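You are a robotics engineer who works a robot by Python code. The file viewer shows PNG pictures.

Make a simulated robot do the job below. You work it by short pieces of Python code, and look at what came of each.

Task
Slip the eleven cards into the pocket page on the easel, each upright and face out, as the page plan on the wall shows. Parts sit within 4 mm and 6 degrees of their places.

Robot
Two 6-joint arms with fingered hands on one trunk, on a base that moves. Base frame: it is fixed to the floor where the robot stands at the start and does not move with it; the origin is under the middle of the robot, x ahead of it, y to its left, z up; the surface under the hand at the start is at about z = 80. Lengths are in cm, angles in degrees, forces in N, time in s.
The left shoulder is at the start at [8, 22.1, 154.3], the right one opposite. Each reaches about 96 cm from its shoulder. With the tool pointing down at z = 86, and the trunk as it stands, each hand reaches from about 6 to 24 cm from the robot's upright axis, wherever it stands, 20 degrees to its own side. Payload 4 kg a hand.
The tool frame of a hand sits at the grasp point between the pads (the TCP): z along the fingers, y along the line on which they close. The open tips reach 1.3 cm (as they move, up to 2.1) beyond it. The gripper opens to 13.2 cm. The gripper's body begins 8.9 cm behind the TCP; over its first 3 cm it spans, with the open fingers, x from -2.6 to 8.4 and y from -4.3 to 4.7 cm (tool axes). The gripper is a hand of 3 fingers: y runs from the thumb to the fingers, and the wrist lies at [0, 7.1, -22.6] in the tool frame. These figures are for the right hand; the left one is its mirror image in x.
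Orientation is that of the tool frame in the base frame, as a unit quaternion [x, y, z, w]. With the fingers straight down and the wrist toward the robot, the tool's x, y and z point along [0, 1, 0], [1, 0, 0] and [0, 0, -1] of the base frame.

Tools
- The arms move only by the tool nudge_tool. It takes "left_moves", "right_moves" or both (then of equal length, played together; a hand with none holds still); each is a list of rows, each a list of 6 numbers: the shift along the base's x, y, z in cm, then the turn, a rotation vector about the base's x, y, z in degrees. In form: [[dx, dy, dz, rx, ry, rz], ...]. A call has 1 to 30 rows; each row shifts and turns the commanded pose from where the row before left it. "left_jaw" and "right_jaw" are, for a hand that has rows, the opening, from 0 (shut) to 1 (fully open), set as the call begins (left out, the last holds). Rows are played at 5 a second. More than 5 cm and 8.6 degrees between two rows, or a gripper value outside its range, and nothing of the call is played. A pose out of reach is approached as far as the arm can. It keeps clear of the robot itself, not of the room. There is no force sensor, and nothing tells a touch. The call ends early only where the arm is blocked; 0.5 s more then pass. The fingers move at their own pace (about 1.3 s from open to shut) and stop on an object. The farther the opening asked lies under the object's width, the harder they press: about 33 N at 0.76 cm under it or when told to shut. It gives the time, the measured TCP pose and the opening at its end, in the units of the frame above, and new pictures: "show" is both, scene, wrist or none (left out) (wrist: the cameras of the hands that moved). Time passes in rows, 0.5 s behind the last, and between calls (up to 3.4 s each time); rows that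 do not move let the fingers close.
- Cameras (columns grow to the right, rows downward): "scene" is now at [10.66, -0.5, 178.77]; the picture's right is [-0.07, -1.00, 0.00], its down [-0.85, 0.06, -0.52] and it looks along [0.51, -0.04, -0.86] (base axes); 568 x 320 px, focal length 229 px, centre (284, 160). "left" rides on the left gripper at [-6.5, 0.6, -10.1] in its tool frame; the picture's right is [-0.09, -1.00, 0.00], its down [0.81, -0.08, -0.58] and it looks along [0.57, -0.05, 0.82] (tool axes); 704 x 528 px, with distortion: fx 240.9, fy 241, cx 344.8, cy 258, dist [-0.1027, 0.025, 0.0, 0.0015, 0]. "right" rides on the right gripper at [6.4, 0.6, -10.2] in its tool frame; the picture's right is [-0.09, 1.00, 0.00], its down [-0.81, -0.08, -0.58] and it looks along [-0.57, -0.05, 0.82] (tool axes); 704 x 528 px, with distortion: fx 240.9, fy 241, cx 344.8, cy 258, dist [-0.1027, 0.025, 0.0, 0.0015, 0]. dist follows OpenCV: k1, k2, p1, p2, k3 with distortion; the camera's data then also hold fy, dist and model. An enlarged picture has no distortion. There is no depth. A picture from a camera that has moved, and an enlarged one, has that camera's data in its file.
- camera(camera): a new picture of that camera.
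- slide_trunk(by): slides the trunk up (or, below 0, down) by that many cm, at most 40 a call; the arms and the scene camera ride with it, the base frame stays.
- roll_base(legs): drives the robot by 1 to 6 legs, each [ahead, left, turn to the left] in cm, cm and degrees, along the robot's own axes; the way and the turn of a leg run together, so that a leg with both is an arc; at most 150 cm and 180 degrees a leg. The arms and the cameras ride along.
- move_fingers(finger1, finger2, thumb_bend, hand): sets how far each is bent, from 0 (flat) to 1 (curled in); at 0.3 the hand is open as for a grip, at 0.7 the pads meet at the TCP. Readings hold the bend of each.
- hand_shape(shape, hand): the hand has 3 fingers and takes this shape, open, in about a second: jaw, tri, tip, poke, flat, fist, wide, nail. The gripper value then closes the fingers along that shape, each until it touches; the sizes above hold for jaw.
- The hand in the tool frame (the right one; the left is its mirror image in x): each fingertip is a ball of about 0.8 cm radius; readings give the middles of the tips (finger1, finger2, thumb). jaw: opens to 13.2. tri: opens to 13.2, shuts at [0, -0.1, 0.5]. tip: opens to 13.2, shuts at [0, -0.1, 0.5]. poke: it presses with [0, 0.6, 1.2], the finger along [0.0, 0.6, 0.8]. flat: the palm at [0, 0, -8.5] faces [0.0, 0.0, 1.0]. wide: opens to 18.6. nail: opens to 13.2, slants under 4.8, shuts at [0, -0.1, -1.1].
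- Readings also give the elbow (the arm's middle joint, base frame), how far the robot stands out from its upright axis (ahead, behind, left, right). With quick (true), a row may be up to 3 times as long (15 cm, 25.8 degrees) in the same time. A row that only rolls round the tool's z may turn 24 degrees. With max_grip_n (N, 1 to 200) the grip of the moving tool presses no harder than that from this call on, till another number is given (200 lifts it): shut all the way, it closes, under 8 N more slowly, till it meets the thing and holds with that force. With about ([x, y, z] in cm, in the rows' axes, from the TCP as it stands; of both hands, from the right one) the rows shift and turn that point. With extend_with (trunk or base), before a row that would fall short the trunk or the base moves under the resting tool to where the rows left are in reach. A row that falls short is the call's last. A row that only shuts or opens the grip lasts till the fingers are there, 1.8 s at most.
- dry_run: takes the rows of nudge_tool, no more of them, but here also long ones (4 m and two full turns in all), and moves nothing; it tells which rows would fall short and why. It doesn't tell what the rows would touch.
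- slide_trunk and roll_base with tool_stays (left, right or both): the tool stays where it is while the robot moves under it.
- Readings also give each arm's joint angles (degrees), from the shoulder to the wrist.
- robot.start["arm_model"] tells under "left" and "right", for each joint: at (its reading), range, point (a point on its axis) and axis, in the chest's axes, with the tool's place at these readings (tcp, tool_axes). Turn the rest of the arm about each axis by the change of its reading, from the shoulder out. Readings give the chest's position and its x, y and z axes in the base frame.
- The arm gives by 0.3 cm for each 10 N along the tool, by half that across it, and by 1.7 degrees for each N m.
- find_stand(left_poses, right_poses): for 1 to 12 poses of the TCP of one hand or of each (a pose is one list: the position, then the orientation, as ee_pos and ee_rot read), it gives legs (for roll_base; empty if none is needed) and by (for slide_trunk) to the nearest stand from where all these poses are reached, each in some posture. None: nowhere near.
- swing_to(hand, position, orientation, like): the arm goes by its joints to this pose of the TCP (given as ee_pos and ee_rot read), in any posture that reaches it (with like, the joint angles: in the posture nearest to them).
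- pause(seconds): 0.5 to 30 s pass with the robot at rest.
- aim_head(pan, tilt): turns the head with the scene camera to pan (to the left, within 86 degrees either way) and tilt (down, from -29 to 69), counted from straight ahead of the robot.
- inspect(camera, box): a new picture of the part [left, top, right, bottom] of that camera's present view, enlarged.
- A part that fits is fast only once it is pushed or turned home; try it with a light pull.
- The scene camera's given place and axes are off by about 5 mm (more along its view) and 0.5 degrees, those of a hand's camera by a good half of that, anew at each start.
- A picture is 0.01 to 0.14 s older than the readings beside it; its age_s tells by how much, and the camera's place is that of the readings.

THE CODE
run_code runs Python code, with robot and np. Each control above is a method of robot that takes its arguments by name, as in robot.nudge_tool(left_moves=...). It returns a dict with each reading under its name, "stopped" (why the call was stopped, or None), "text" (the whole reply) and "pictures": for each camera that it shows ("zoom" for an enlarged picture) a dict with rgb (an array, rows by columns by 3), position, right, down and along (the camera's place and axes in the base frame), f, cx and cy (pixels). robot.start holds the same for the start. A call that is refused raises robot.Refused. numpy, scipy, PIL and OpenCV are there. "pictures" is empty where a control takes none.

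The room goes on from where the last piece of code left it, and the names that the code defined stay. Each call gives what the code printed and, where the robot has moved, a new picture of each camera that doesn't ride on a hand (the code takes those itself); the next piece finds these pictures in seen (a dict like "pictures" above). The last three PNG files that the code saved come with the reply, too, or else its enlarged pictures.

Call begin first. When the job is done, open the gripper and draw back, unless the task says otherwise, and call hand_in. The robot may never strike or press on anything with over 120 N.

Request:
begin()

```text
The code runs in /workdir/runs/start0.
clock: 0.0
left_ee_pos: [72.78, 22.19, 101.2]
left_ee_rot: [0.685, 0.686, 0.174, 0.174]
left_gripper_width: 13.19
left_shape: jaw
left_bend: [0.3, 0.3, 0.3]
left_fingertips: [[-1.17, 7.43, 0.49], [1.21, 7.38, 0.5], [0.01, -7.55, 0.39]]
left_joint angles: [0.0, 36.6, 0.0, 56.8, 0.0, -104.6, 0.0]
left_elbow: [32.94, 22.25, 126.59]
right_ee_pos: [64.99, -20.97, 98.45]
right_ee_rot: [0.707, 0.707, -0.001, -0.001]
right_gripper_width: 13.19
right_shape: jaw
right_bend: [0.3, 0.3, 0.3]
right_fingertips: [[1.17, 7.42, 0.52], [-1.17, 7.44, 0.5], [-0.01, -7.5, 0.38]]
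right_joint angles: [-1.0, 50.2, 0.0, 25.9, 0.7, -116.0, 1.1]
right_elbow: [39.04, -21.72, 132.98]
trunk travel left (down, up): [-79.6, 4.4]
robot x, y, heading: [0.14, 0.08, 0.1]
stands out: [80.7, 29.0, 29.3, 29.4]
chest position: [0.57, 0.06, 154.33]
chest axes: [[1.0, 0.0, -0.0038], [0.0, 1.0, 0.0], [0.0038, 0.0, 1.0]]
head pan, tilt: [-4.1, 58.7]
at 0 s; pictures: scene
```

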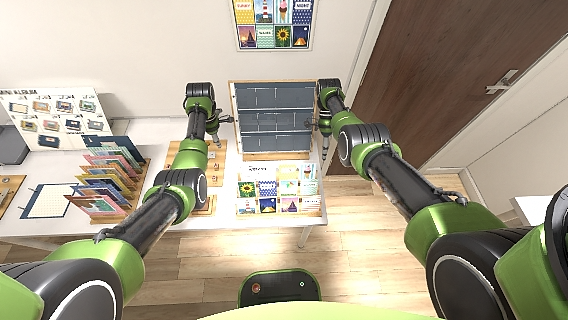

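```python
print(robot.start.keys())
print(robot.start['arm_model'])
from PIL import Image
def save(p,name): Image.fromarray(p['rgb']).save(name)
r=robot.inspect(camera='scene',box=[220,70,340,230]); print(r['text']); p=r['pictures']['zoom']; print(p['rgb'].shape); save(p,'a.png')
r=robot.inspect(camera='scene',box=[220,0,330,60]); save(r['pictures']['zoom'],'b.png')
r=robot.inspect(camera='scene',box=[0,80,240,240]); save(r['pictures']['zoom'],'c.png')
```

```text
dict_keys(['stopped', 'text', 'clock', 'left_ee_pos', 'left_ee_rot', 'left_gripper_width', 'left_shape', 'left_bend', 'left_fingertips', 'left_joint angles', 'left_elbow', 'right_ee_pos', 'right_ee_rot', 'right_gripper_width', 'right_shape', 'right_bend', 'right_fingertips', 'right_joint angles', 'right_elbow', 'trunk travel left (down, up)', 'robot x, y, heading', 'stands out', 'chest position', 'chest axes', 'head pan, tilt', 'pictures', 'arm_model'])
{'left': {'at': [0.0, 36.6, 0.0, 56.79, 0.0, -104.59, 0.01], 'range': [[-107.0, 107.0], [-66.0, 124.0], [0.0, 0.0], [2.0, 147.0], [-164.0, 164.0], [-115.0, 115.0], [-172.0, 172.0]], 'point': [[7.37, 22.08, 10.4], [7.41, 22.08, 0.04], [14.15, 22.08, -8.96], [32.92, 22.08, -27.7], [44.08, 22.08, -30.8], [67.29, 22.08, -29.33], [65.96, 22.08, -36.21]], 'axis': [[-0.0038, 0.0, 1.0], [0.0, -1.0, 0.0], [0.0, 0.0, 0.0], [0.0, -1.0, 0.0], [-0.998, 0.0, -0.0629], [0.0, -1.0, 0.0], [0.1904, 0.0, 0.9817]], 'slides': [False, False, False, False, False, False, False], 'tcp': [72.06, 22.08, -52.49], 'tool_axes': [[-0.0001, 1.0, 0.0001], [0.8744, 0.0001, 0.4851], [0.4851, 0.0001, -0.8744]]}, 'right': {'at': [-1.0, 50.24, 0.0, 25.9, 0.71, -116.01, 1.08], 'range': [[-107.0, 107.0], [-66.0, 124.0], [0.0, 0.0], [2.0, 147.0], [-164.0, 164.0], [-115.0, 115.0], [-172.0, 172.0]], 'point':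 [[7.37, -22.09, 10.4], [7.41, -22.09, 0.04], [16.08, -21.94, -7.12], [38.74, -21.54, -20.9], [48.48, -21.37, -27.17], [71.08, -20.98, -32.66], [66.61, -20.98, -38.05]], 'axis': [[0.0038, 0.0, -1.0], [0.0175, -0.9998, 0.0], [0.0, 0.0, 0.0], [0.0175, -0.9998, 0.0], [0.9717, 0.017, -0.2358], [0.0145, -0.9998, -0.0121], [-0.6381, 0.0, -0.7699]], 'slides': [False, False, False, False, False, False, False], 'tcp': [64.14, -20.97, -55.26], 'tool_axes': [[-0.0001, 1.0, 0.0001], [1.0, 0.0001, 0.0061], [0.0061, 0.0001, -1.0]]}}
2.00 times; it has an f, cx and cy of its own
(320, 568, 3)
at 0 s; pictures: a.png, b.png, c.png
```

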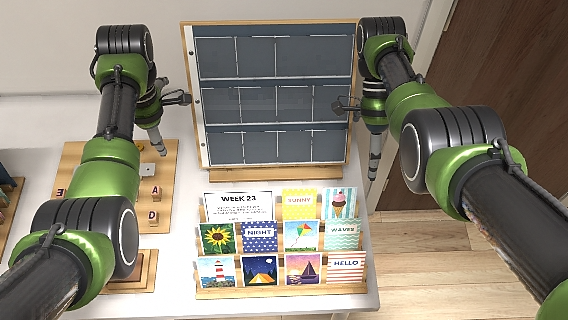

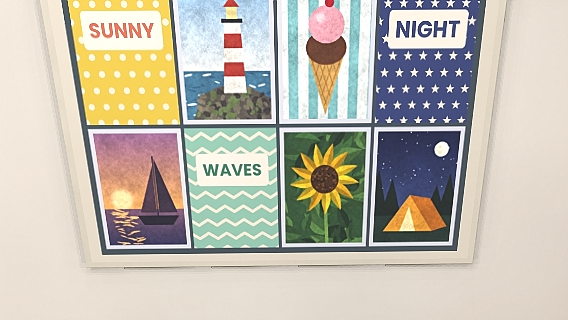

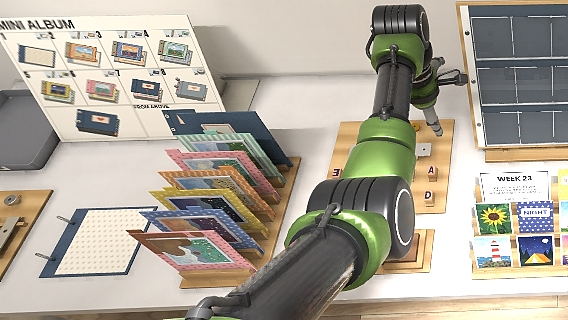

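```python
r=robot.inspect(camera='scene',box=[230,155,330,222]); print(r['text']); save(r['pictures']['zoom'],'a.png'); Z1=r['pictures']['zoom']
r=robot.inspect(camera='scene',box=[220,75,330,165]); save(r['pictures']['zoom'],'b.png'); Z2=r['pictures']['zoom']
for k,v in Z2.items():
    if k!='rgb': print(k,v)
r=robot.aim_head(pan=0,tilt=25); print(r['text'])
r=robot.inspect(camera='scene',box=[200,80,350,200]); save(r['pictures']['zoom'],'c.png')
```

```text
4.78 times; it has an f, cx and cy of its own
position [ 10.66  -0.5  178.77]
right [-7.240e-02 -9.974e-01  3.000e-04]
down [-0.8543  0.0618 -0.5161]
along [ 0.5147 -0.0376 -0.8565]
f 815.0
cx 316.0
cy 302.2
age_s 0.038
clock: 1.4
left_ee_pos: [72.78, 22.21, 101.2]
left_ee_rot: [0.685, 0.686, 0.175, 0.174]
left_gripper_width: 13.19
left_shape: jaw
left_bend: [0.3, 0.3, 0.3]
left_fingertips: [[-1.17, 7.43, 0.49], [1.21, 7.38, 0.5], [0.01, -7.55, 0.39]]
left_joint angles: [0.0, 36.7, 0.0, 56.7, 0.0, -104.6, 0.0]
left_elbow: [32.94, 22.25, 126.59]
right_ee_pos: [65.02, -20.94, 98.45]
right_ee_rot: [0.707, 0.707, -0.001, -0.001]
right_gripper_width: 13.19
right_shape: jaw
right_bend: [0.3, 0.3, 0.3]
right_fingertips: [[1.17, 7.42, 0.52], [-1.17, 7.44, 0.5], [-0.01, -7.5, 0.38]]
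right_joint angles: [-1.0, 50.7, 0.0, 25.0, 0.7, -115.6, 1.1]
right_elbow: [39.6, -21.65, 133.21]
trunk travel left (down, up): [-79.6, 4.4]
robot x, y, heading: [0.14, 0.08, 0.1]
stands out: [80.7, 29.0, 29.3, 29.4]
chest position: [0.57, 0.06, 154.33]
chest axes: [[1.0, 0.0, -0.0038], [0.0, 1.0, 0.0], [0.0038, 0.0, 1.0]]
head pan, tilt: [-0.1, 25.0]
at 1 s; pictures: scene, a.png, b.png, c.png
```

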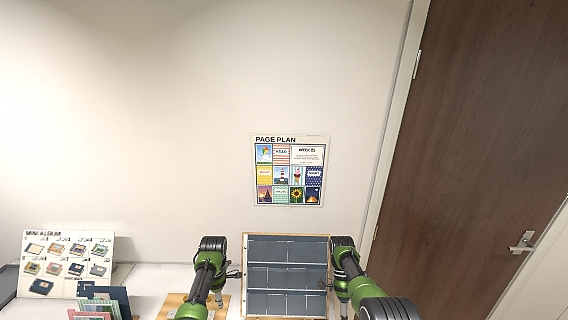

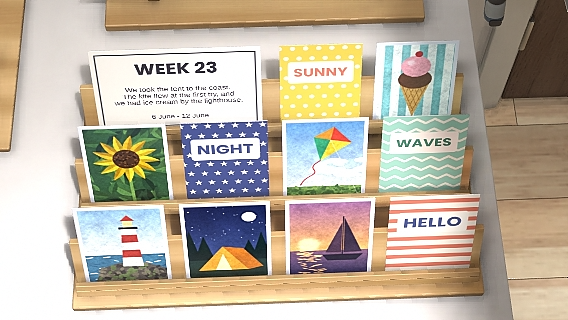

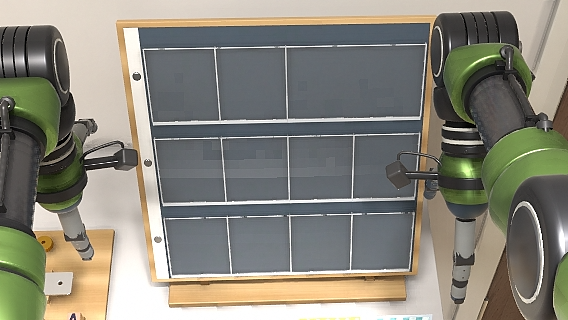

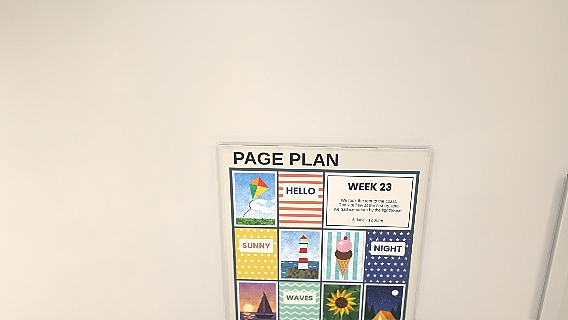

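```python
r=robot.inspect(camera='scene',box=[240,128,340,212]); save(r['pictures']['zoom'],'a.png')
r=robot.camera(camera='left'); L0=r['pictures']['left']; save(L0,'b.png')
r=robot.camera(camera='right'); R0=r['pictures']['right']; save(R0,'c.png')
for P in (L0,R0):
  for k,v in P.items():
    if k!='rgb': print(k,v)
```

```text
position [ 68.64  15.38 110.41]
right [-0.875  -0.0925 -0.4752]
down [-0.3408  0.8148  0.4689]
along [ 0.3438  0.5723 -0.7445]
f 240.9
cx 344.8
cy 258.0
fy 241.0
dist [-0.1027  0.025   0.      0.0015  0.    ]
model radial
age_s 0.032
position [ 65.54 -14.63 108.65]
right [ 0.9958 -0.0913 -0.0043]
down [-0.0722 -0.8144  0.5758]
along [-0.056  -0.5731 -0.8175]
f 240.9
cx 344.8
cy 258.0
fy 241.0
dist [-0.1027  0.025   0.      0.0015  0.    ]
model radial
age_s 0.039
at 1 s; pictures: a.png, b.png, c.png
```

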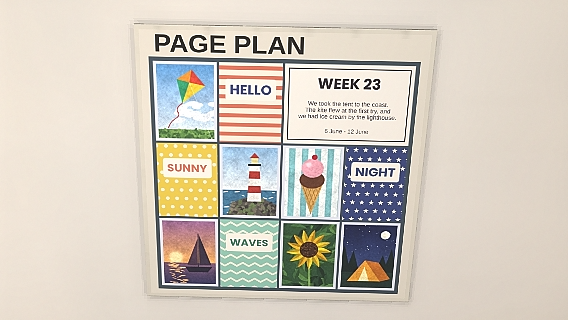

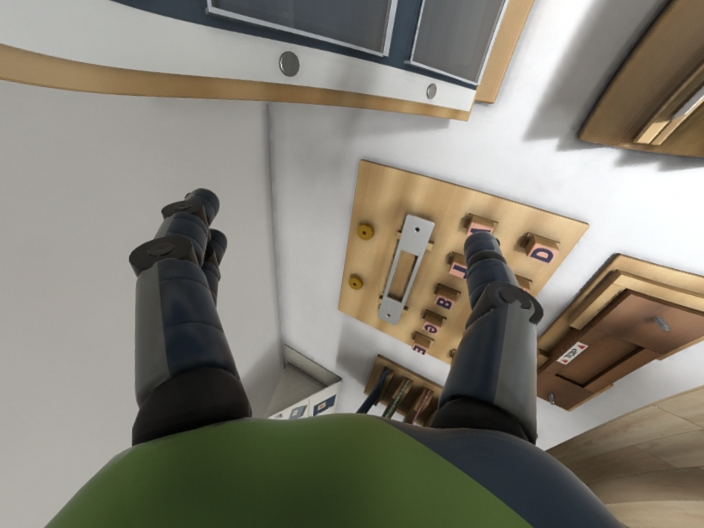

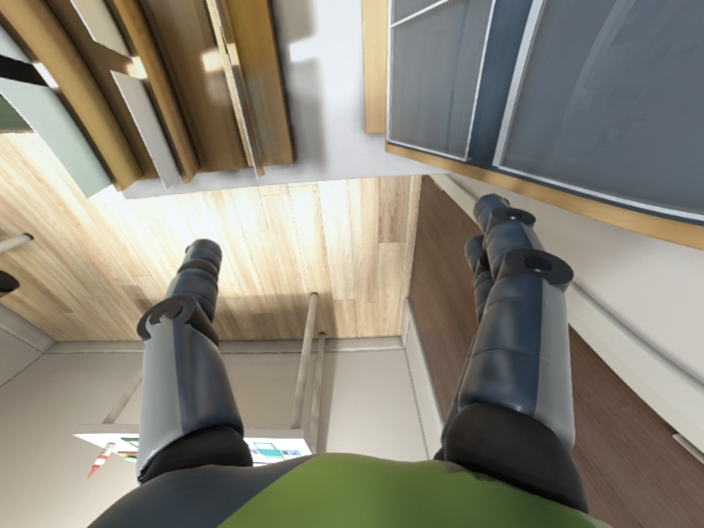

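```python
import cv2, pickle
from scipy.spatial.transform import Rotation as Rot
np.set_printoptions(precision=3,suppress=True,linewidth=160)
def cam(P):
    return np.array(P['position'],float), np.array([P['right'],P['down'],P['along']],float)
def ray(P,u,v):
    o,M=cam(P)
    if P.get('dist') is not None:
        K=np.array([[P['f'],0,P['cx']],[0,P['fy'],P['cy']],[0,0,1]])
        x,y=cv2.undistortPointsIter(np.array([[[u,v]]],float),K,np.array(P['dist'],float),None,None,(3,100,1e-9))[0,0]
    else:
        x,y=(u-P['cx'])/P['f'],(v-P['cy'])/P['f']
    d=M.T@np.array([x,y,1.]); return o,d/np.linalg.norm(d)
def proj(P,X):
    o,M=cam(P); X=np.atleast_2d(X); c=(X-o)@M.T
    x=c[:,0]/c[:,2]; y=c[:,1]/c[:,2]
    if P.get('dist') is not None:
        k1,k2,p1,p2,k3=P['dist']; r2=x*x+y*y; s=1+k1*r2+k2*r2*r2+k3*r2**3
        x,y=x*s+2*p1*x*y+p2*(r2+2*x*x), y*s+p1*(r2+2*y*y)+2*p2*x*y
        return np.c_[x*P['f']+P['cx'],y*P['fy']+P['cy']]
    return np.c_[x*P['f']+P['cx'],y*P['f']+P['cy']]
def tri(obs):
    A=np.zeros((3,3));b=np.zeros(3);rs=[]
    for P,u,v in obs:
        o,d=ray(P,u,v); Q=np.eye(3)-np.outer(d,d); A+=Q;b+=Q@o; rs.append((o,Q))
    X=np.linalg.solve(A,b); return X,[round(float(np.linalg.norm(Q@(X-o))),2) for o,Q in rs]
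def hit(P,u,v,p0,n):
    o,d=ray(P,u,v); return o+d*(np.dot(np.array(p0)-o,n)/np.dot(d,n))
def zoom(c,box,name=None):
    p=robot.inspect(camera=c,box=[int(round(b)) for b in box])['pictures']['zoom']
    if name: save(p,name)
    return p
a=zoom('right',[380,0,704,250],'a.png'); b=zoom('right',[0,0,320,240],'b.png'); c=zoom('left',[200,0,540,130],'c.png')
print(a['rgb'].shape,{k:v for k,v in a.items() if k!='rgb'})
for u,v in [(168,305),(406,299),(150,282),(417,275),(116,20),(438,15)]:
    print(hit(Z2,u,v,[0,0,80],[0,0,1]))
for u,v in [(73,310),(484,294)]:
    print(hit(Z1,u,v,[0,0,80],[0,0,1]))
```

```text
(525, 704, 3) {'position': array([ 65.54, -14.63, 108.65]), 'right': array([ 0.996, -0.091, -0.004]), 'down': array([-0.072, -0.814,  0.576]), 'along': array([-0.056, -0.573, -0.818]), 'f': 452.9, 'cx': -51.6, 'cy': 539.7, 'age_s': 0.039}
[71.063 16.04  80.   ]
[ 69.621 -17.606  80.   ]
[75.115 18.7   80.   ]
[ 73.535 -19.715  80.   ]
[131.345  26.567  80.   ]
[128.512 -31.054  80.   ]
[41.211 18.247 80.   ]
[ 39.973 -19.291  80.   ]
at 1 s; pictures: a.png, b.png, c.png
```

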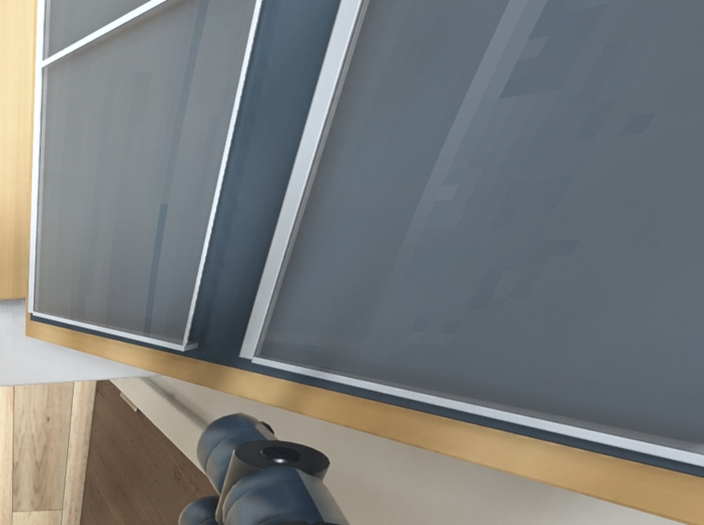

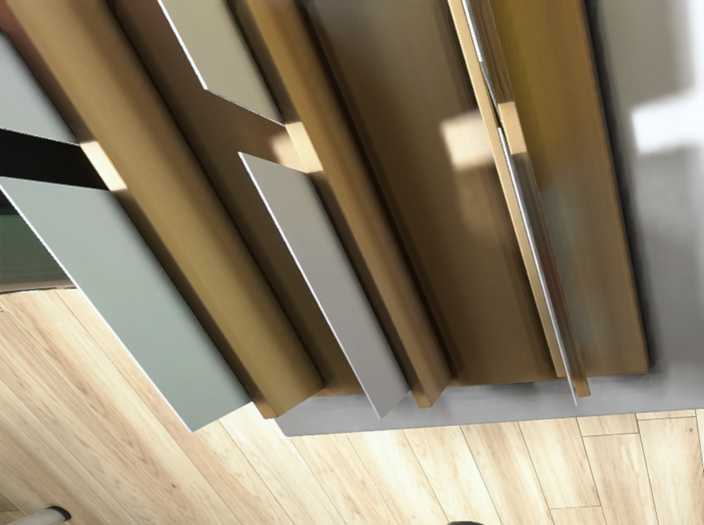

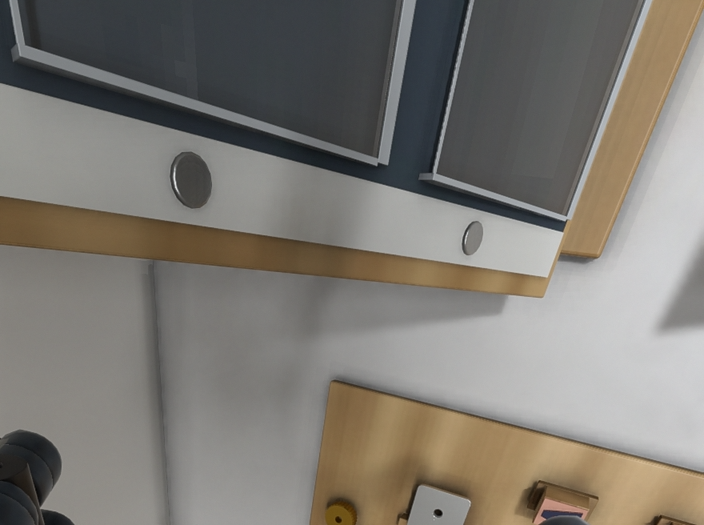

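```python
for o in [[(a,31,313),(Z2,411,271)],[(a,186,347),(Z2,414,212)],[(a,253,358),(Z2,415,200)],
          [(c,569,218),(Z2,171,274)],[(c,420,178),(Z2,164,217)],[(c,388,163),(Z2,162,204)],[(c,12,50),(Z2,155,139)],
          [(c,598,257),(Z2,168,305)],[(c,544,296),(Z2,150,282)],
          [(b,577,405),(Z1,460,41)],[(b,500,128),(Z1,376,42)],[(b,383,417),(Z1,470,114)],[(b,239,153),(Z1,384,117)],[(b,194,431),(Z1,480,194)],[(b,0,178),(Z1,390,196)]]:
    print(tri(o))
```

```text
(array([ 68.394, -17.534,  89.168]), [0.3, 0.3])
(array([ 69.07 , -16.534, 101.054]), [0.05, 0.05])
(array([ 68.512, -16.128, 103.929]), [0.13, 0.13])
(array([69.827, 13.876, 89.867]), [0.25, 0.25])
(array([72.591, 13.8  , 98.21 ]), [0.07, 0.07])
(array([ 72.583,  13.781, 100.593]), [0.24, 0.24])
(array([ 79.216,  13.532, 103.648]), [1.06, 1.06])
(array([68.497, 14.847, 84.459]), [0.47, 0.47])
(array([69.779, 16.476, 88.431]), [0.61, 0.61])
(array([ 59.364, -18.542,  93.094]), [0.24, 0.24])
(array([ 59.638, -11.334,  92.951]), [0.65, 0.65])
(array([ 52.279, -18.474,  92.514]), [0.26, 0.26])
(array([ 52.377, -11.193,  92.514]), [0.55, 0.55])
(array([ 44.922, -18.337,  92.194]), [0.35, 0.35])
(array([ 45.163, -10.971,  92.182]), [0.59, 0.59])
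at 1 s; pictures: none, as the robot has not moved
```

```python
from scipy.optimize import least_squares
AM=robot.start['arm_model']
def fk_chest(hand,q,links=False):
    m=AM[hand]; R=np.eye(3); t=np.zeros(3); pts=[]
    for i in range(7):
        ax=np.array(m['axis'][i],float); p=np.array(m['point'][i],float)
        pts.append(R@p+t)
        if np.linalg.norm(ax)<.5: continue
        Ri=Rot.from_rotvec(ax/np.linalg.norm(ax)*np.radians(q[i]-m['at'][i])).as_matrix()
        t=R@(p-Ri@p)+t; R=R@Ri
    X=R@np.array(m['tcp'])+t; A=R@np.array(m['tool_axes']).T
    return (X,A,pts) if links else (X,A)
S=robot.start
def upd(r):
    global S
    if 'right_ee_pos' in r: S=r
    if r.get('stopped'): print('STOPPED:',r['stopped'])
    return r
def fk(hand,q,chest=None):
    cp=np.array(S['chest position'] if chest is None else chest); CA=np.array(S['chest axes']).T
    X,A=fk_chest(hand,q); return cp+CA@X, CA@A
def pose(hand): return np.array(S[hand+'_ee_pos'],float), Rot.from_quat(S[hand+'_ee_rot']).as_matrix()
def ik_all(hand,X,A,chest=None,n=12,seed=0):
    rng=np.random.default_rng(seed); rg=np.array(AM[hand]['range']); idx=[0,1,3,4,5,6]; sols=[]
    def res(v):
        q=np.zeros(7);q[idx]=v; x,a=fk(hand,q,chest)
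        return np.r_[x-X,20*Rot.from_matrix(a@A.T).as_rotvec()]
    for k in range(n):
        v0=np.r_[0,20,70,rng.uniform(-170,170),rng.uniform(-110,110),rng.uniform(-170,170)]
        s=least_squares(res,v0,method='lm')
        if s.cost<1e-3:
            v=(s.x+180)%360-180
            if v[2]<0: continue
            if not any(np.abs((v-w+180)%360-180).max()<1 for w in sols): sols.append(v)
    out=[]
    for v in sols:
        mg=np.minimum(v-rg[idx,0],rg[idx,1]-v).min(); out.append((round(float(mg),1),np.round(v,1)))
    return sorted(out,key=lambda z:-z[0])
for h in ('left','right'):
    print(fk(h,S[h+'_joint angles']),pose(h))
print(robot.dry_run(left_moves=[[-20,0,10,0,0,0]],right_moves=[[-18,0,10,0,-25,0]])['text'])
```

```text
(array([ 72.431,  22.138, 101.572]), array([[ 0.   ,  0.876,  0.482],
       [ 1.   , -0.   , -0.   ],
       [ 0.   ,  0.482, -0.876]])) (array([ 72.78,  22.19, 101.2 ]), array([[-0.001,  0.879,  0.477],
       [ 1.   ,  0.001,  0.   ],
       [-0.   ,  0.477, -0.879]]))
(array([ 64.465, -20.918,  98.786]), array([[ 0.   ,  1.   ,  0.002],
       [ 1.   , -0.   , -0.   ],
       [-0.   ,  0.002, -1.   ]])) (array([ 64.99, -20.97,  98.45]), array([[ 0.   ,  1.   , -0.003],
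       [ 1.   ,  0.   ,  0.   ],
       [ 0.   , -0.003, -1.   ]]))
left hand would fall short: row 1 (row 1: joint 5 at its end (1 is at the shoulder); short by 16.3 cm and 0.0 degrees; no clear posture reaches the last pose from here; it does with the base 0.0 cm ahead and -45.0 to the left; it does with the tool turned by [19.0, -21.0, 10.0] degrees about the base axes; with extend_with the robot looks for a place from which the rows are in reach)
right hand would fall short: row 1 (row 1: joint 5 at its end (1 is at the shoulder); short by 20.6 cm and 25.0 degrees; no clear posture reaches the last pose from here; it does with the tool turned by [19.0, -21.0, 9.0] degrees about the base axes; with extend_with the robot looks for a place from which the rows are in reach)
left fingertips at the last pose, as now bent (base frame): [[59.4, 20.9, 114.5], [59.4, 23.3, 114.5], [46.3, 22.1, 107.4]]
right fingertips at the last pose, as now bent (base frame): [[53.5, -19.8, 111.4], [53.5, -22.2, 111.4], [40.0, -21.0, 105.2]]
at 1 s; pictures: scene
```

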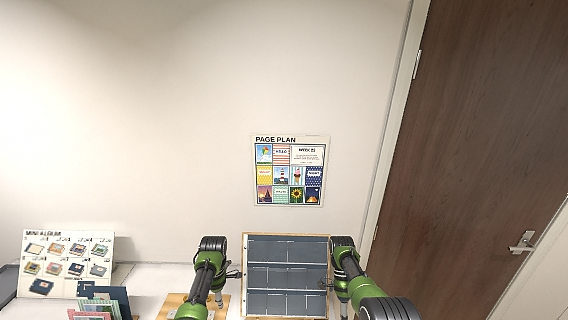

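```python
def oriB(lean,yaw=0,roll=0):
    # thumb toward the easel; lean: card top leans toward +x ; roll about card normal
    l=np.radians(lean); z=np.array([-np.sin(l),0,-np.cos(l)]); y=np.array([-np.cos(l),0,np.sin(l)]); x=np.cross(y,z)
    A=np.c_[x,y,z]@Rot.from_euler('y',roll,degrees=True).as_matrix()
    return Rot.from_euler('z',yaw,degrees=True).as_matrix()@A
def oriA(lean,yaw=0,roll=0): return oriB(lean,yaw,roll)@np.diag([-1,-1,1.])
for ch in (154,140,125):
  for X,l in (([45,0,91],12),([59,0,92],12),([70,0,106],5),([78,0,130],5),([45,-15,91],12),([45,15,91],12)):
    print(ch,X,'B',ik_all('right',np.array(X,float),oriB(l),[0.57,0.06,ch],n=8))
```

```text
154 [45, 0, 91] B [(27.0, array([ -32.4,    4.7,   87.6,  -15.6,  -68.9, -145. ])), (-0.4, array([-32.3,   4.7,  87.6, 164.4,  68.8,  35. ]))]
154 [59, 0, 92] B [(20.2, array([ -24.3,   25.7,   60. ,  -12.8,  -60.5, -151.8])), (-3.2, array([-24.3,  25.7,  59.9, 167.2,  60.5,  28.2]))]
154 [70, 0, 106] B [(14.9, array([ -21.2,   39.3,   59.9,  -13. ,  -66.6, -157.1])), (-3.0, array([-21.1,  39.3,  59.9, 167. ,  66.6,  22.9]))]
154 [78, 0, 130] B [(9.2, array([ -18.7,   66.3,   48.1,  -10.8,  -81. , -162.8])), (-5.2, array([-18.7,  66.3,  48.1, 169.2,  81. ,  17.2]))]
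154 [45, -15, 91] B [(4.5, array([ -11.4,   -4.1,   97.4,   -5.9,  -65.9, -167.5])), (-10.1, array([-11.4,  -4.1,  97.4, 174.1,  65.9,  12.5]))]
154 [45, 15, 91] B [(43.6, array([ -46.8,   20.8,   65.8,  -21.6,  -68.1, -128.4])), (5.6, array([-46.8,  20.8,  65.8, 158.4,  68.1,  51.6]))]
140 [45, 0, 91] B [(20.9, array([ -32.4,    7.5,  107.9,  -14.6,  -91.1, -151.1])), (-1.4, array([-32.3,   7.5, 107.9, 165.4,  91.1,  28.9]))]
140 [59, 0, 92] B [(15.1, array([ -24.3,   26.2,   82.8,  -11.2,  -83.2, -156.9])), (-4.8, array([-24.3,  26.2,  82.7, 168.8,  83.2,  23.1]))]
140 [70, 0, 106] B [(10.6, array([ -21.2,   44.9,   73.5,  -12. ,  -85.4, -161.4])), (-4.0, array([-21.1,  44.9,  73.5, 168. ,  85.4,  18.6]))]
140 [78, 0, 130] B [(7.8, array([ -18.7,   81.2,   41.1,  -10.6,  -88.8, -164.2])), (-5.4, array([-18.7,  81.2,  41.1, 169.4,  88.8,  15.8]))]
140 [45, -15, 91] B [(2.2, array([ -11.4,   -0.8,  117.7,   -5.3,  -89.4, -169.8])), (-10.7, array([-11.4,  -0.8, 117.7, 174.7,  89.3,  10.2]))]
140 [45, 15, 91] B [(25.2, array([ -46.8,   21.6,   88.2,  -20. ,  -89.8, -136.7])), (4.0, array([-46.8,  21.6,  88.1, 160. ,  89.8,  43.3]))]
125 [45, 0, 91] B [(0.4, array([ -32.4,   19.5,  120.1,  -16. , -114.6, -157.6])), (0.0, array([-32.3,  19.5, 120.1, 164. , 114.5,  22.4]))]
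125 [59, 0, 92] B [(11.0, array([ -24.3,   35.3,   94.3,  -11.5, -103.6, -161. ])), (-4.5, array([-24.3,  35.3,  94.3, 168.5, 103.5,  19. ]))]
125 [70, 0, 106] B [(7.4, array([ -21.2,   57.7,   76.1,  -12.2, -100.4, -164.6])), (-3.8, array([-21.2,  57.7,  76.1, 167.8, 100.4,  15.4]))]
125 [78, 0, 130] B []
125 [45, -15, 91] B [(-0.8, array([ -11.4,   12.9,  130.6,   -5.9, -115.8, -172.5])), (-10.1, array([-11.4,  12.9, 130.5, 174.1, 115.8,   7.5]))]
125 [45, 15, 91] B [(5.1, array([ -46.8,   31. ,  100.2,  -21.3, -109.9, -144.3])), (5.1, array([-46.8,  31. , 100.2, 158.7, 109.9,  35.7]))]
at 1 s; pictures: none, as the robot has not moved
```

```python
def rows_from(poses):
    rows=[]
    for (X0,A0),(X1,A1) in zip(poses[:-1],poses[1:]):
        rows.append([float(v) for v in np.r_[X1-X0,np.degrees(Rot.from_matrix(A1@A0.T).as_rotvec())]])
    return rows
def qpath(hand,q1,q0=None,step=3.5,ang=6.5):
    q0=np.array(S[hand+'_joint angles'] if q0 is None else q0,float); q1=np.array(q1,float)
    n=1
    while True:
        ps=[fk(hand,q0+(q1-q0)*k/n) for k in range(n+1)]; rw=np.array(rows_from(ps))
        if np.linalg.norm(rw[:,:3],axis=1).max()<step and np.linalg.norm(rw[:,3:],axis=1).max()<ang: return ps
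        n+=1
def show_path(hand,ps,every=1):
    sx=1 if hand=='right' else -1
    for X,A in ps[::every]+[ps[-1]]:
        print('tcp',X.round(1),'f',(X+A@[0,8.2,1.3]).round(1),'th',(X+A@[0,-8.4,1.3]).round(1),'cam',(X+A@[6.4*sx,.6,-10.2]).round(1),'wr',(X+A@[0,7.1,-22.6]).round(1))
pr=qpath('right',[5,20,0,100,0,-110,0]); show_path('right',pr,2)
pl=qpath('left',[5,10,0,105,0,-105,0]); show_path('left',pl,2)
```

```text
tcp [ 64.5 -20.9  98.8] f [ 72.7 -20.9  97.5] th [ 56.1 -20.9  97.5] cam [ 65.  -14.5 109. ] wr [ 71.5 -20.9 121.4]
tcp [ 68.2 -22.5 100.2] f [ 76.4 -22.6 100.8] th [ 60.2 -22.3  97.1] cam [ 66.7 -16.  110.3] wr [ 70.2 -22.6 123.8]
tcp [ 70.2 -24.1 103.4] f [ 78.1 -24.5 105.7] th [ 63.1 -23.8  98.7] cam [ 66.7 -17.6 113. ] wr [ 67.  -24.1 126.9]
tcp [ 70.3 -25.8 108.2] f [ 77.6 -26.3 112.2] th [ 64.4 -25.4 102.1] cam [ 65.  -19.1 116.7] wr [ 62.2 -25.3 130.5]
tcp [ 68.4 -27.3 114.3] f [ 74.6 -27.9 119.7] th [ 64.  -26.9 107. ] cam [ 61.6 -20.3 121.3] wr [ 55.7 -26.2 134.3]
tcp [ 68.4 -27.3 114.3] f [ 74.6 -27.9 119.7] th [ 64.  -26.9 107. ] cam [ 61.6 -20.3 121.3] wr [ 55.7 -26.2 134.3]
tcp [ 72.4  22.1 101.6] f [ 80.2  22.1 104.4] th [65.7 22.1 96.4] cam [ 68.   15.7 110.8] wr [ 67.8  22.1 124.8]
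tcp [ 70.6  24.  103.1] f [ 78.   24.2 106.8] th [64.5 23.8 97.1] cam [ 65.3  17.4 111.7] wr [ 63.1  23.7 125.5]
tcp [ 67.5  25.6 105.6] f [ 74.4  26.  110.2] th [62.3 25.3 98.9] cam [ 61.4  18.8 113.5] wr [ 57.3  25.  127. ]
tcp [ 63.4  27.  109.2] f [ 69.6  27.5 114.6] th [ 59.   26.6 101.9] cam [ 56.5  20.  116.2] wr [ 50.7  25.9 129.1]
tcp [ 63.4  27.  109.2] f [ 69.6  27.5 114.6] th [ 59.   26.6 101.9] cam [ 56.5  20.  116.2] wr [ 50.7  25.9 129.1]
at 1 s; pictures: none, as the robot has not moved
```

```python
def play(hand,rows,jaw=None,**kw):
    r=None
    for i in range(0,len(rows),30):
        a={hand+'_moves':rows[i:i+30]}
        if jaw is not None: a[hand+'_jaw']=jaw
        r=upd(robot.nudge_tool(**a,**kw))
        if r.get('stopped'): break
    return r
def st(h='right'):
    X,A=pose(h); print(h,'t',S['clock'],'pos',X,'z',A[:,2].round(3),'y',A[:,1].round(3),'w',S[h+'_gripper_width'],'q',S[h+'_joint angles'])
upd(robot.pause(seconds=0.5))
pr=qpath('right',[8,5,0,115,0,-110,0]); show_path('right',pr,2)
play('right',rows_from(pr)); st('right')
pl=qpath('left',[12,-5,0,120,0,-105,0]); show_path('left',pl,3)
play('left',rows_from(pl)); st('left')
r=upd(robot.aim_head(pan=0,tilt=52)); print(r['text'])
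```

```text
tcp [ 64.6 -20.9  98.8] f [ 72.8 -20.9  97.5] th [ 56.2 -20.9  97.5] cam [ 65.1 -14.5 109. ] wr [ 71.6 -20.9 121.4]
tcp [ 66.3 -22.6  98.3] f [ 74.6 -22.8  98.3] th [ 58.2 -22.3  95.7] cam [ 65.4 -16.2 108.5] wr [ 69.7 -22.7 121.8]
tcp [ 66.7 -24.3  99.1] f [ 74.9 -24.7 100.4] th [ 59.2 -23.9  95.2] cam [ 64.5 -17.8 109. ] wr [ 66.4 -24.3 122.7]
tcp [ 66.  -25.9 101.1] f [ 73.9 -26.5 103.7] th [ 59.1 -25.4  96. ] cam [ 62.3 -19.3 110.4] wr [ 61.9 -25.7 124.4]
tcp [ 64.  -27.4 104.3] f [ 71.3 -28.2 108.1] th [ 58.  -26.8  98.2] cam [ 59.1 -20.5 112.9] wr [ 56.3 -26.7 126.7]
tcp [ 60.8 -28.7 108.6] f [ 67.4 -29.5 113.6] th [ 55.9 -28.  101.7] cam [ 54.8 -21.5 116.2] wr [ 49.8 -27.3 129.5]
tcp [ 58.8 -29.2 111.2] f [ 65.  -30.  116.7] th [ 54.4 -28.5 103.9] cam [ 52.3 -21.8 118.2] wr [ 46.2 -27.4 131.2]
right t 5.5 pos [ 58.69 -29.31 111.23] z [ 0.758 -0.101 -0.645] y [ 0.639 -0.087  0.764] w 13.19 q [8.3, 4.6, 0.0, 116.0, 0.2, -110.6, -0.5]
tcp [ 72.5  22.1 101.4] f [ 80.3  22.1 104.1] th [65.7 22.1 96.2] cam [ 68.1  15.7 110.6] wr [ 67.8  22.1 124.6]
tcp [ 67.7  26.3 101.2] f [ 75.1  26.8 104.9] th [61.6 25.8 95.2] cam [ 62.7  19.5 109.8] wr [ 60.2  25.7 123.6]
tcp [ 60.9  29.5 103.2] f [ 67.8  30.5 107.9] th [55.7 28.8 96.6] cam [ 55.4  22.3 111.1] wr [ 50.8  28.1 124.6]
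tcp [ 52.8  31.6 107.7] f [ 58.9  32.9 113.1] th [ 48.5  30.7 100.4] cam [ 46.9  23.8 114.7] wr [ 40.3  29.  127.6]
tcp [ 52.8  31.6 107.7] f [ 58.9  32.9 113.1] th [ 48.5  30.7 100.4] cam [ 46.9  23.8 114.7] wr [ 40.3  29.  127.6]
left t 8.5 pos [ 52.89  31.65 107.7 ] z [ 0.75   0.157 -0.642] y [0.628 0.133 0.766] w 13.19 q [12.3, -5.2, 0.0, 120.4, 0.2, -105.1, -0.4]
clock: 9.8
left_ee_pos: [52.89, 31.64, 107.72]
left_ee_rot: [0.571, 0.704, 0.328, 0.267]
left_gripper_width: 13.19
left_shape: jaw
left_bend: [0.3, 0.3, 0.3]
left_fingertips: [[-1.17, 7.43, 0.49], [1.21, 7.38, 0.5], [0.01, -7.55, 0.39]]
left_joint angles: [12.3, -5.3, 0.0, 120.5, 0.2, -105.1, -0.4]
left_elbow: [8.42, 22.37, 116.43]
right_ee_pos: [58.71, -29.3, 111.21]
right_ee_rot: [0.683, 0.597, 0.278, 0.317]
right_gripper_width: 13.19
right_shape: jaw
right_bend: [0.3, 0.3, 0.3]
right_fingertips: [[1.17, 7.42, 0.52], [-1.17, 7.44, 0.5], [-0.01, -7.5, 0.38]]
right_joint angles: [8.2, 4.8, 0.0, 115.6, 0.2, -110.5, -0.5]
right_elbow: [14.89, -23.16, 117.45]
trunk travel left (down, up): [-79.6, 4.4]
robot x, y, heading: [0.14, 0.08, 0.1]
stands out: [65.2, 29.0, 34.8, 32.2]
chest position: [0.37, -0.01, 154.37]
chest axes: [[1.0, 0.0, -0.0018], [0.0, 1.0, 0.0], [0.0018, 0.0, 1.0]]
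head pan, tilt: [-0.1, 51.9]
at 10 s; pictures: scene
```

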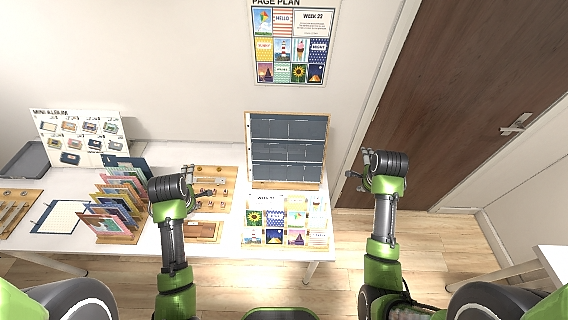

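```python
Zp=zoom('scene',[215,105,365,195],'a.png'); Zr=zoom('scene',[235,188,340,252],'b.png')
Zp1=zoom('scene',[240,108,335,160]); Zp2=zoom('scene',[240,142,335,194])
def up(P,name,box=None,s=2):
    im=Image.fromarray(P['rgb'])
    if box: im=im.crop(box)
    im.resize((im.width*s,im.height*s),Image.LANCZOS).save(name)
up(Zp1,'a.png');up(Zp2,'b.png');up(Zr,'c.png')
print(Zp1['f'],Zp1['position'])
```

```text
1370.5 [ 11.06  -0.01 179.67]
at 10 s; pictures: a.png, b.png, c.png
```

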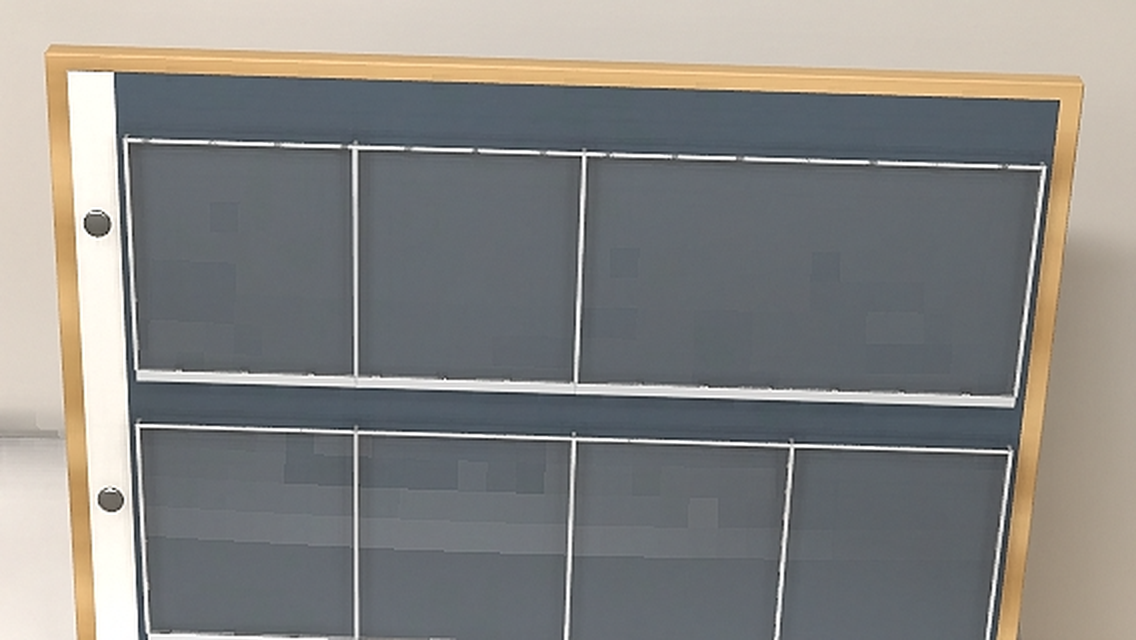

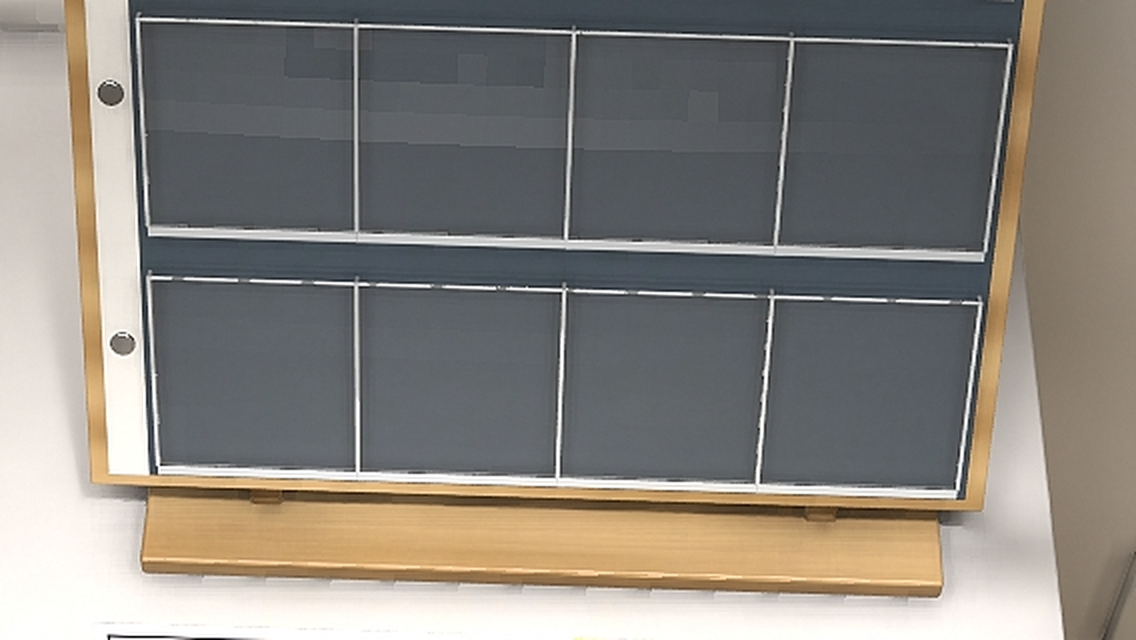

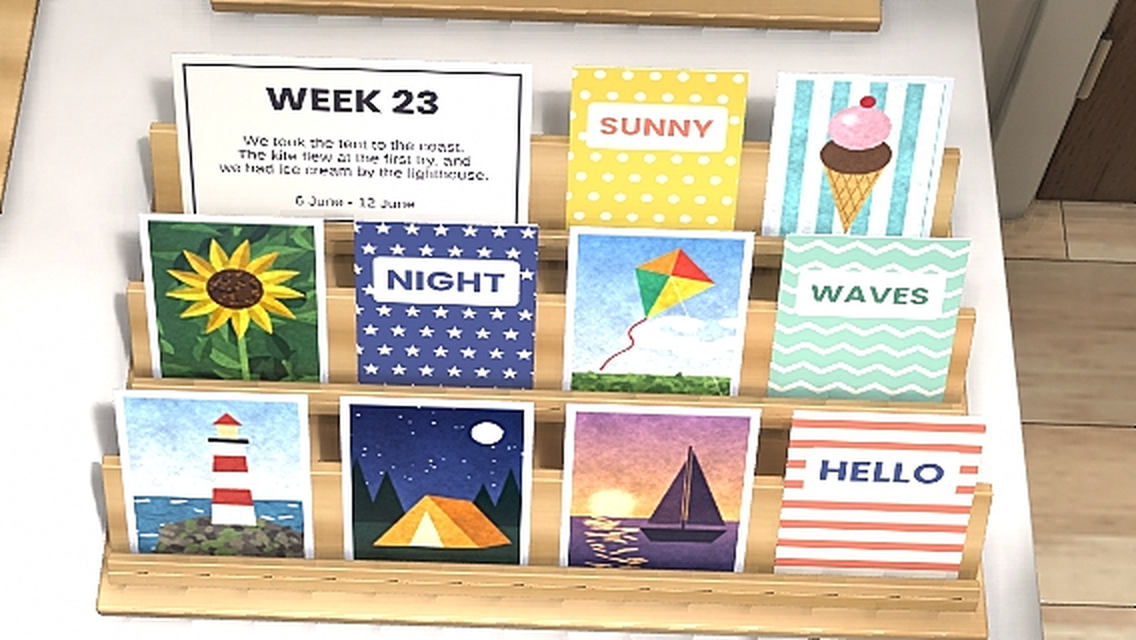

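```python
# (row, col, top?) -> pixel in 2x pictures; row 0 = bottom
ob=[]
def h(P,u,v): return (P,(u+.5)/2-.5,(v+.5)/2-.5)
top2=[(0,126,141),(1,355,147),(2,585,153),(4,1044,167)]
bot2=[(0,138,378),(1,356,385),(2,576,391),(4,1014,404)]
top1=[(0,139,20),(1,356,26),(2,574,32),(3,792,38),(4,1011,45)]
bot1=[(0,149,234),(1,356,240),(2,567,246),(3,776,252),(4,983,258)]
top0=[(0,150,278),(1,357,284),(2,565,290),(3,772,296),(4,980,302)]
bot0=[(0,160,471),(1,359,477),(2,558,483),(3,758,489),(4,957,495)]
for rw,tp,P,Lst in [(2,1,Zp1,top2),(2,0,Zp1,bot2),(1,1,Zp2,top1),(1,0,Zp2,bot1),(0,1,Zp2,top0),(0,0,Zp2,bot0)]:
    for cc,u,v in Lst: ob.append((rw,cc,tp,h(P,u,v)))
def page_axes(yaw,lean):
    l=np.radians(lean); Rz=Rot.from_euler('z',yaw,degrees=True).as_matrix()
    U=Rz@[0,-1,0]; V=Rz@[np.sin(l),0,np.cos(l)]; N=np.cross(U,V); return U,V,N
def res(p,pitch):
    U,V,N=page_axes(p[3],p[4]); out=[]
    for rw,cc,tp,(P,u,v) in ob:
        X=p[:3]+U*cc*pitch+V*(rw*p[5]+tp*p[6]); out+=list(proj(P,X)[0]-[u,v])
    return np.array(out)
for pitch in (7.8,8.0,8.2):
    s=least_squares(res,[70,14,89,-2,20,12,10],args=(pitch,)); print(pitch,s.x,np.sqrt(np.mean(s.fun**2)))
print(page_axes(*s.x[3:5]))
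```

```text
7.8 [69.767 14.206 88.923 -2.436 24.124 10.569  8.707] 0.8776850298452588
8.0 [71.272 14.57  86.596 -2.436 24.124 10.84   8.93 ] 0.8776850298452383
8.2 [72.778 14.935 84.27  -2.436 24.124 11.111  9.154] 0.8776850298453679
(array([-0.042, -0.999,  0.   ]), array([ 0.408, -0.017,  0.913]), array([-0.912,  0.039,  0.409]))
at 10 s; pictures: none, as the robot has not moved
```

```python
def ikB(hand,X,A,q0=None,chest=None):
    idx=[0,1,3,4,5,6]; q0=np.array(S[hand+'_joint angles'] if q0 is None else q0,float)
    def res(v):
        q=np.zeros(7);q[idx]=v; x,a=fk(hand,q,chest)
        return np.r_[x-X,20*Rot.from_matrix(a@A.T).as_rotvec()]
    s=least_squares(res,q0[idx],method='lm'); q=np.zeros(7); q[idx]=s.x
    rg=np.array(AM[hand]['range']); mg=np.minimum(q-rg[:,0],rg[:,1]-q)[idx].min()
    return q,mg,s.cost
q,mg,cst=ikB('right',np.array([55,-12,112.]),oriB(0),[-18,20,0,100,-10,-95,-160]); print(q,mg,cst)
pr=qpath('right',q); show_path('right',pr,3); print(len(pr))
```

```text
[ -14.15    11.123    0.     113.182   -9.054  -85.348 -168.309] 3.6905704572893967 5.2728896513028525e-28
tcp [ 58.4 -29.2 111.5] f [ 64.6 -30.  117. ] th [ 54.1 -28.6 104.3] cam [ 51.9 -21.9 118.6] wr [ 45.8 -27.6 131.5]
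tcp [ 59.8 -25.1 112.4] f [ 65.7 -23.6 118.1] th [ 55.9 -26.4 105. ] cam [ 51.  -19.7 118.6] wr [ 46.3 -26.1 131.8]
tcp [ 60.2 -21.1 113. ] f [ 65.1 -17.3 118.6] th [ 57.3 -24.2 105.6] cam [ 49.9 -18.2 118.5] wr [ 46.7 -24.6 132.1]
tcp [ 59.8 -17.4 113.3] f [ 63.  -11.9 118.5] th [ 58.3 -22.  106.2] cam [ 48.8 -17.4 118.2] wr [ 47.1 -23.1 132.4]
tcp [ 58.8 -14.4 113.2] f [ 59.9  -7.6 117.9] th [ 59.1 -19.9 106.8] cam [ 48.1 -17.2 118. ] wr [ 47.4 -21.6 132.7]
tcp [ 57.5 -12.2 112.9] f [ 56.2  -4.9 116.6] th [ 59.7 -18.1 107.3] cam [ 47.8 -17.4 117.8] wr [ 47.6 -20.  133. ]
tcp [ 56.1 -10.8 112.5] f [ 52.6  -3.7 115.1] th [ 60.2 -16.5 107.7] cam [ 48.  -18.  117.9] wr [ 47.8 -18.5 133.3]
tcp [ 54.9 -10.3 112. ] f [ 49.4  -4.2 113.4] th [ 60.8 -15.2 108.3] cam [ 48.9 -18.6 118.4] wr [ 47.9 -16.9 133.6]
tcp [ 54.3 -10.5 111.6] f [ 47.3  -6.  111.9] th [ 61.5 -14.1 108.9] cam [ 50.4 -19.  119.2] wr [ 48.  -15.3 134. ]
tcp [ 54.3 -11.1 111.6] f [ 46.3  -8.8 110.9] th [ 62.3 -13.  109.7] cam [ 52.3 -19.  120.5] wr [ 48.  -13.6 134.3]
tcp [ 55. -12. 112.] f [ 46.8 -12.  110.7] th [ 63.4 -12.  110.7] cam [ 54.4 -18.4 122.2] wr [ 47.9 -12.  134.6]
tcp [ 55. -12. 112.] f [ 46.8 -12.  110.7] th [ 63.4 -12.  110.7] cam [ 54.4 -18.4 122.2] wr [ 47.9 -12.  134.6]
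31
at 10 s; pictures: none, as the robot has not moved
```

```python
U,V,N=page_axes(-2.4,24.1); P0=np.array([71.27,14.57,86.6])
T=[]
for x in (45,59.5):
    for y in (-15,12): T+= [(np.array([x,y,91.]),12),(np.array([x+2,y,104.]),12)]
for rw,cs in ((0,(.5,3.5)),(2,(.5,3))):
    for cc in cs:
        m=P0+U*8*cc+V*(rw*10.84+8.93); T.append((m+11*np.array([np.sin(.17),0,np.cos(.17)]),10))
def evalstand(dx,dy,hd,roll,ch=154.3):
    Rz=Rot.from_euler('z',-hd,degrees=True).as_matrix(); out=[]
    for X,l in T:
        Xb=Rz@(X-[dx,dy,0]); Ab=Rz@oriB(l,-2.4,roll)
        q,mg,cst=ikB('right',Xb,Ab,[-18-hd,20,0,90,-10,-85,-160],[0.4,0,ch]); out.append((q[3] if cst<1e-3 else -1,172+q[6],115+q[5],147-q[3]))
    return np.array(out).min(0)
for dx,dy,hd in [(10,0,0),(10,-4,0),(12,-4,0),(8,-8,20),(8,-10,30),(8,-14,35)]:
    for roll in (-15,0,15):
        print(dx,dy,hd,roll,evalstand(dx,dy,hd,roll), evalstand(dx,dy,hd,roll,146))
print(oriB(0,0,15))
```

```text
10 0 0 -15 [41.635  0.653 27.591 18.822] [43.164  3.24  16.324  8.799]
10 0 0 0 [-1.     3.297 20.409 19.578] [-1.     1.987  8.277  9.973]
10 0 0 15 [-1.    -0.431 13.768 23.518] [-1.    -3.11   3.056 13.953]
10 -4 0 -15 [28.788  7.207 28.852 19.482] [31.294  9.008 17.044  9.531]
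10 -4 0 0 [-1.     6.98  20.869 21.362] [-1.     5.756  9.186 11.931]
10 -4 0 15 [-1.     3.344 14.667 26.345] [-1.     0.514  4.177 17.003]
12 -4 0 -15 [42.749  7.735 25.558 16.956] [44.23   9.469 16.391  6.713]
12 -4 0 0 [-1.     6.84  19.51  18.836] [-1.     5.686  7.767  9.153]
12 -4 0 15 [-1.     2.308 13.004 23.9  ] [-1.    -0.613  2.509 14.367]
8 -8 20 -15 [56.386  8.542 21.079 13.343] [57.48  10.18  12.663  2.605]
8 -8 20 0 [40.489  6.704 17.471 15.225] [41.512  5.419  5.64   5.116]
8 -8 20 15 [-1.     1.087 10.528 20.425] [-1.    -2.055  0.015 10.57 ]
8 -10 30 -15 [67.608  7.664 17.074 10.04 ] [68.538  9.417  8.251 -1.252]
8 -10 30 0 [55.596  5.975 14.755 11.664] [56.31   4.584  3.482  1.04 ]
8 -10 30 15 [37.089 -0.558  8.046 16.777] [38.861 -3.958 -2.547  6.509]
8 -14 35 -15 [67.417 11.968 16.269  9.556] [68.349 13.012  7.314 -1.826]
8 -14 35 0 [54.492  7.898 13.741 11.9  ] [55.221  6.281  3.207  1.312]
8 -14 35 15 [33.636  1.242  7.725 17.69 ] [35.654 -2.361 -2.731  7.533]
[[ 0.    -1.     0.   ]
 [-0.966  0.    -0.259]
 [ 0.259  0.    -0.966]]
at 10 s; pictures: none, as the robot has not moved
```

```python
r=upd(robot.aim_head(pan=0,tilt=68)); Pd=r['pictures']['scene']
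Zd=zoom('scene',[190,150,390,290]); up(Zd,'a.png')
```

```text
at 11 s; pictures: scene, a.png
```

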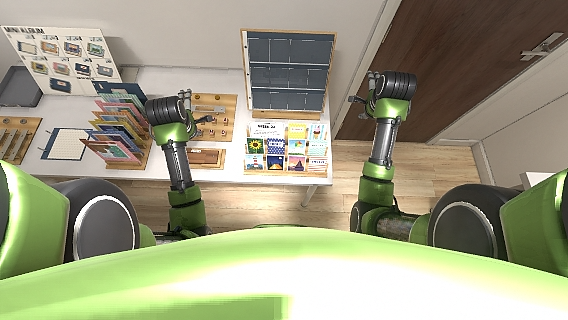

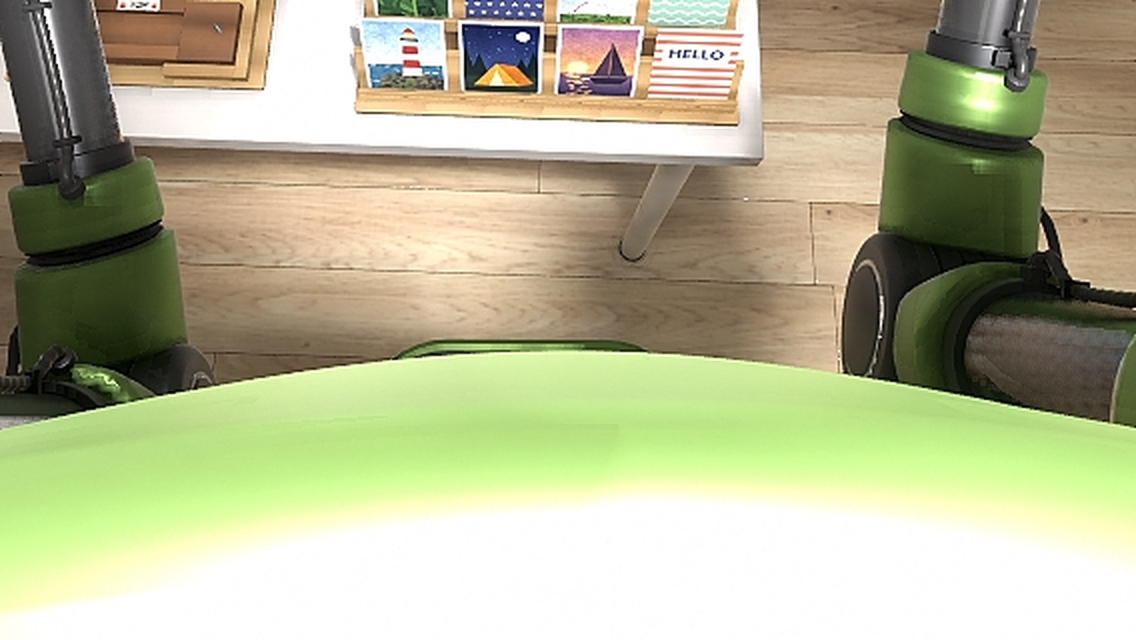

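```python
print('leg',hit(Zd,316,130,[0,0,0],[0,0,1]), 'table edge',hit(Zd,380,80,[0,0,80],[0,0,1]),hit(Zd,100,70,[0,0,80],[0,0,1]))
P=robot.start['pictures']['scene']
for z in (20,30,40): print(z,[hit(P,u,v,[0,0,z],[0,0,1]) for u,v in [(280,269),(243,280),(316,277)]],hit(Zd,260,170,[0,0,z],[0,0,1]))
for dx,dy,hd in [(6,-12,30),(6,-14,35),(5,-14,40),(7,-12,25),(7,-16,40)]:
    print(dx,dy,hd,evalstand(dx,dy,hd,0), evalstand(dx,dy,hd,0,158))
```

```text
leg [ 41.314 -15.487   0.   ] table edge [ 36.404 -21.167  80.   ] [38.46  32.997 80.   ]
20 [array([26.464,  0.825, 20.   ]), array([21.985, 23.902, 20.   ]), array([ 20.371, -21.1  ,  20.   ])] [26.097  2.971 20.   ]
30 [array([25.468,  0.742, 30.   ]), array([21.272, 22.365, 30.   ]), array([ 19.759, -19.803,  30.   ])] [25.022  2.782 30.   ]
40 [array([24.473,  0.658, 40.   ]), array([20.559, 20.828, 40.   ]), array([ 19.147, -18.505,  40.   ])] [23.946  2.593 40.   ]
6 -12 30 [41.588  7.592 17.035 14.91 ] [39.046  8.282 22.119 20.181]
6 -14 35 [46.465  7.889 16.265 13.848] [44.274  8.616 20.523 19.17 ]
5 -14 40 [51.605  6.504 15.752 12.677] [49.676  7.183 19.939 18.058]
7 -12 25 [33.294  8.813 17.585 16.323] [29.67   9.538 22.894 21.53 ]
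7 -16 40 [54.193  8.124 13.676 11.988] [52.368 11.628 20.243 17.404]
at 11 s; pictures: none, as the robot has not moved
```

```python
q,mg,cst=ikB('right',np.array([57,-4,112.]),oriB(0),[-18,20,0,100,-10,-95,-160]); print(q,mg,cst)
pr=qpath('right',q); play('right',rows_from(pr)); st('right')
r=upd(robot.nudge_tool(right_moves=[[0]*6],right_jaw=0.0,show='wrist')); st()
print(r['right_fingertips'],r['right_bend'])
save(r['pictures']['right'],'a.png')
upd(robot.aim_head(pan=0,tilt=55))
save(robot.camera(camera='left')['pictures']['left'],'b.png')
```

```text
[ -23.274   17.25     0.     104.501  -14.754  -84.43  -160.268] 11.731909445968256 1.8045292812007582e-28
right t 18.0 pos [ 57.44  -4.05 111.51] z [ 0.     0.006 -1.   ] y [-1.     0.003  0.   ] w 13.19 q [-23.0, 16.9, 0.0, 104.7, -14.5, -84.0, -160.1]
right t 23.4 pos [ 57.45  -4.09 111.46] z [ 0.     0.006 -1.   ] y [-1.     0.003  0.   ] w 0.0 q [-23.0, 16.9, 0.0, 104.7, -14.5, -83.9, -160.1]
[[1.23, -0.05, 0.24], [-1.18, -0.03, 0.2], [0.0, 0.18, -0.16]] [0.74, 0.74, 0.75]
at 25 s; pictures: scene, a.png, b.png
```

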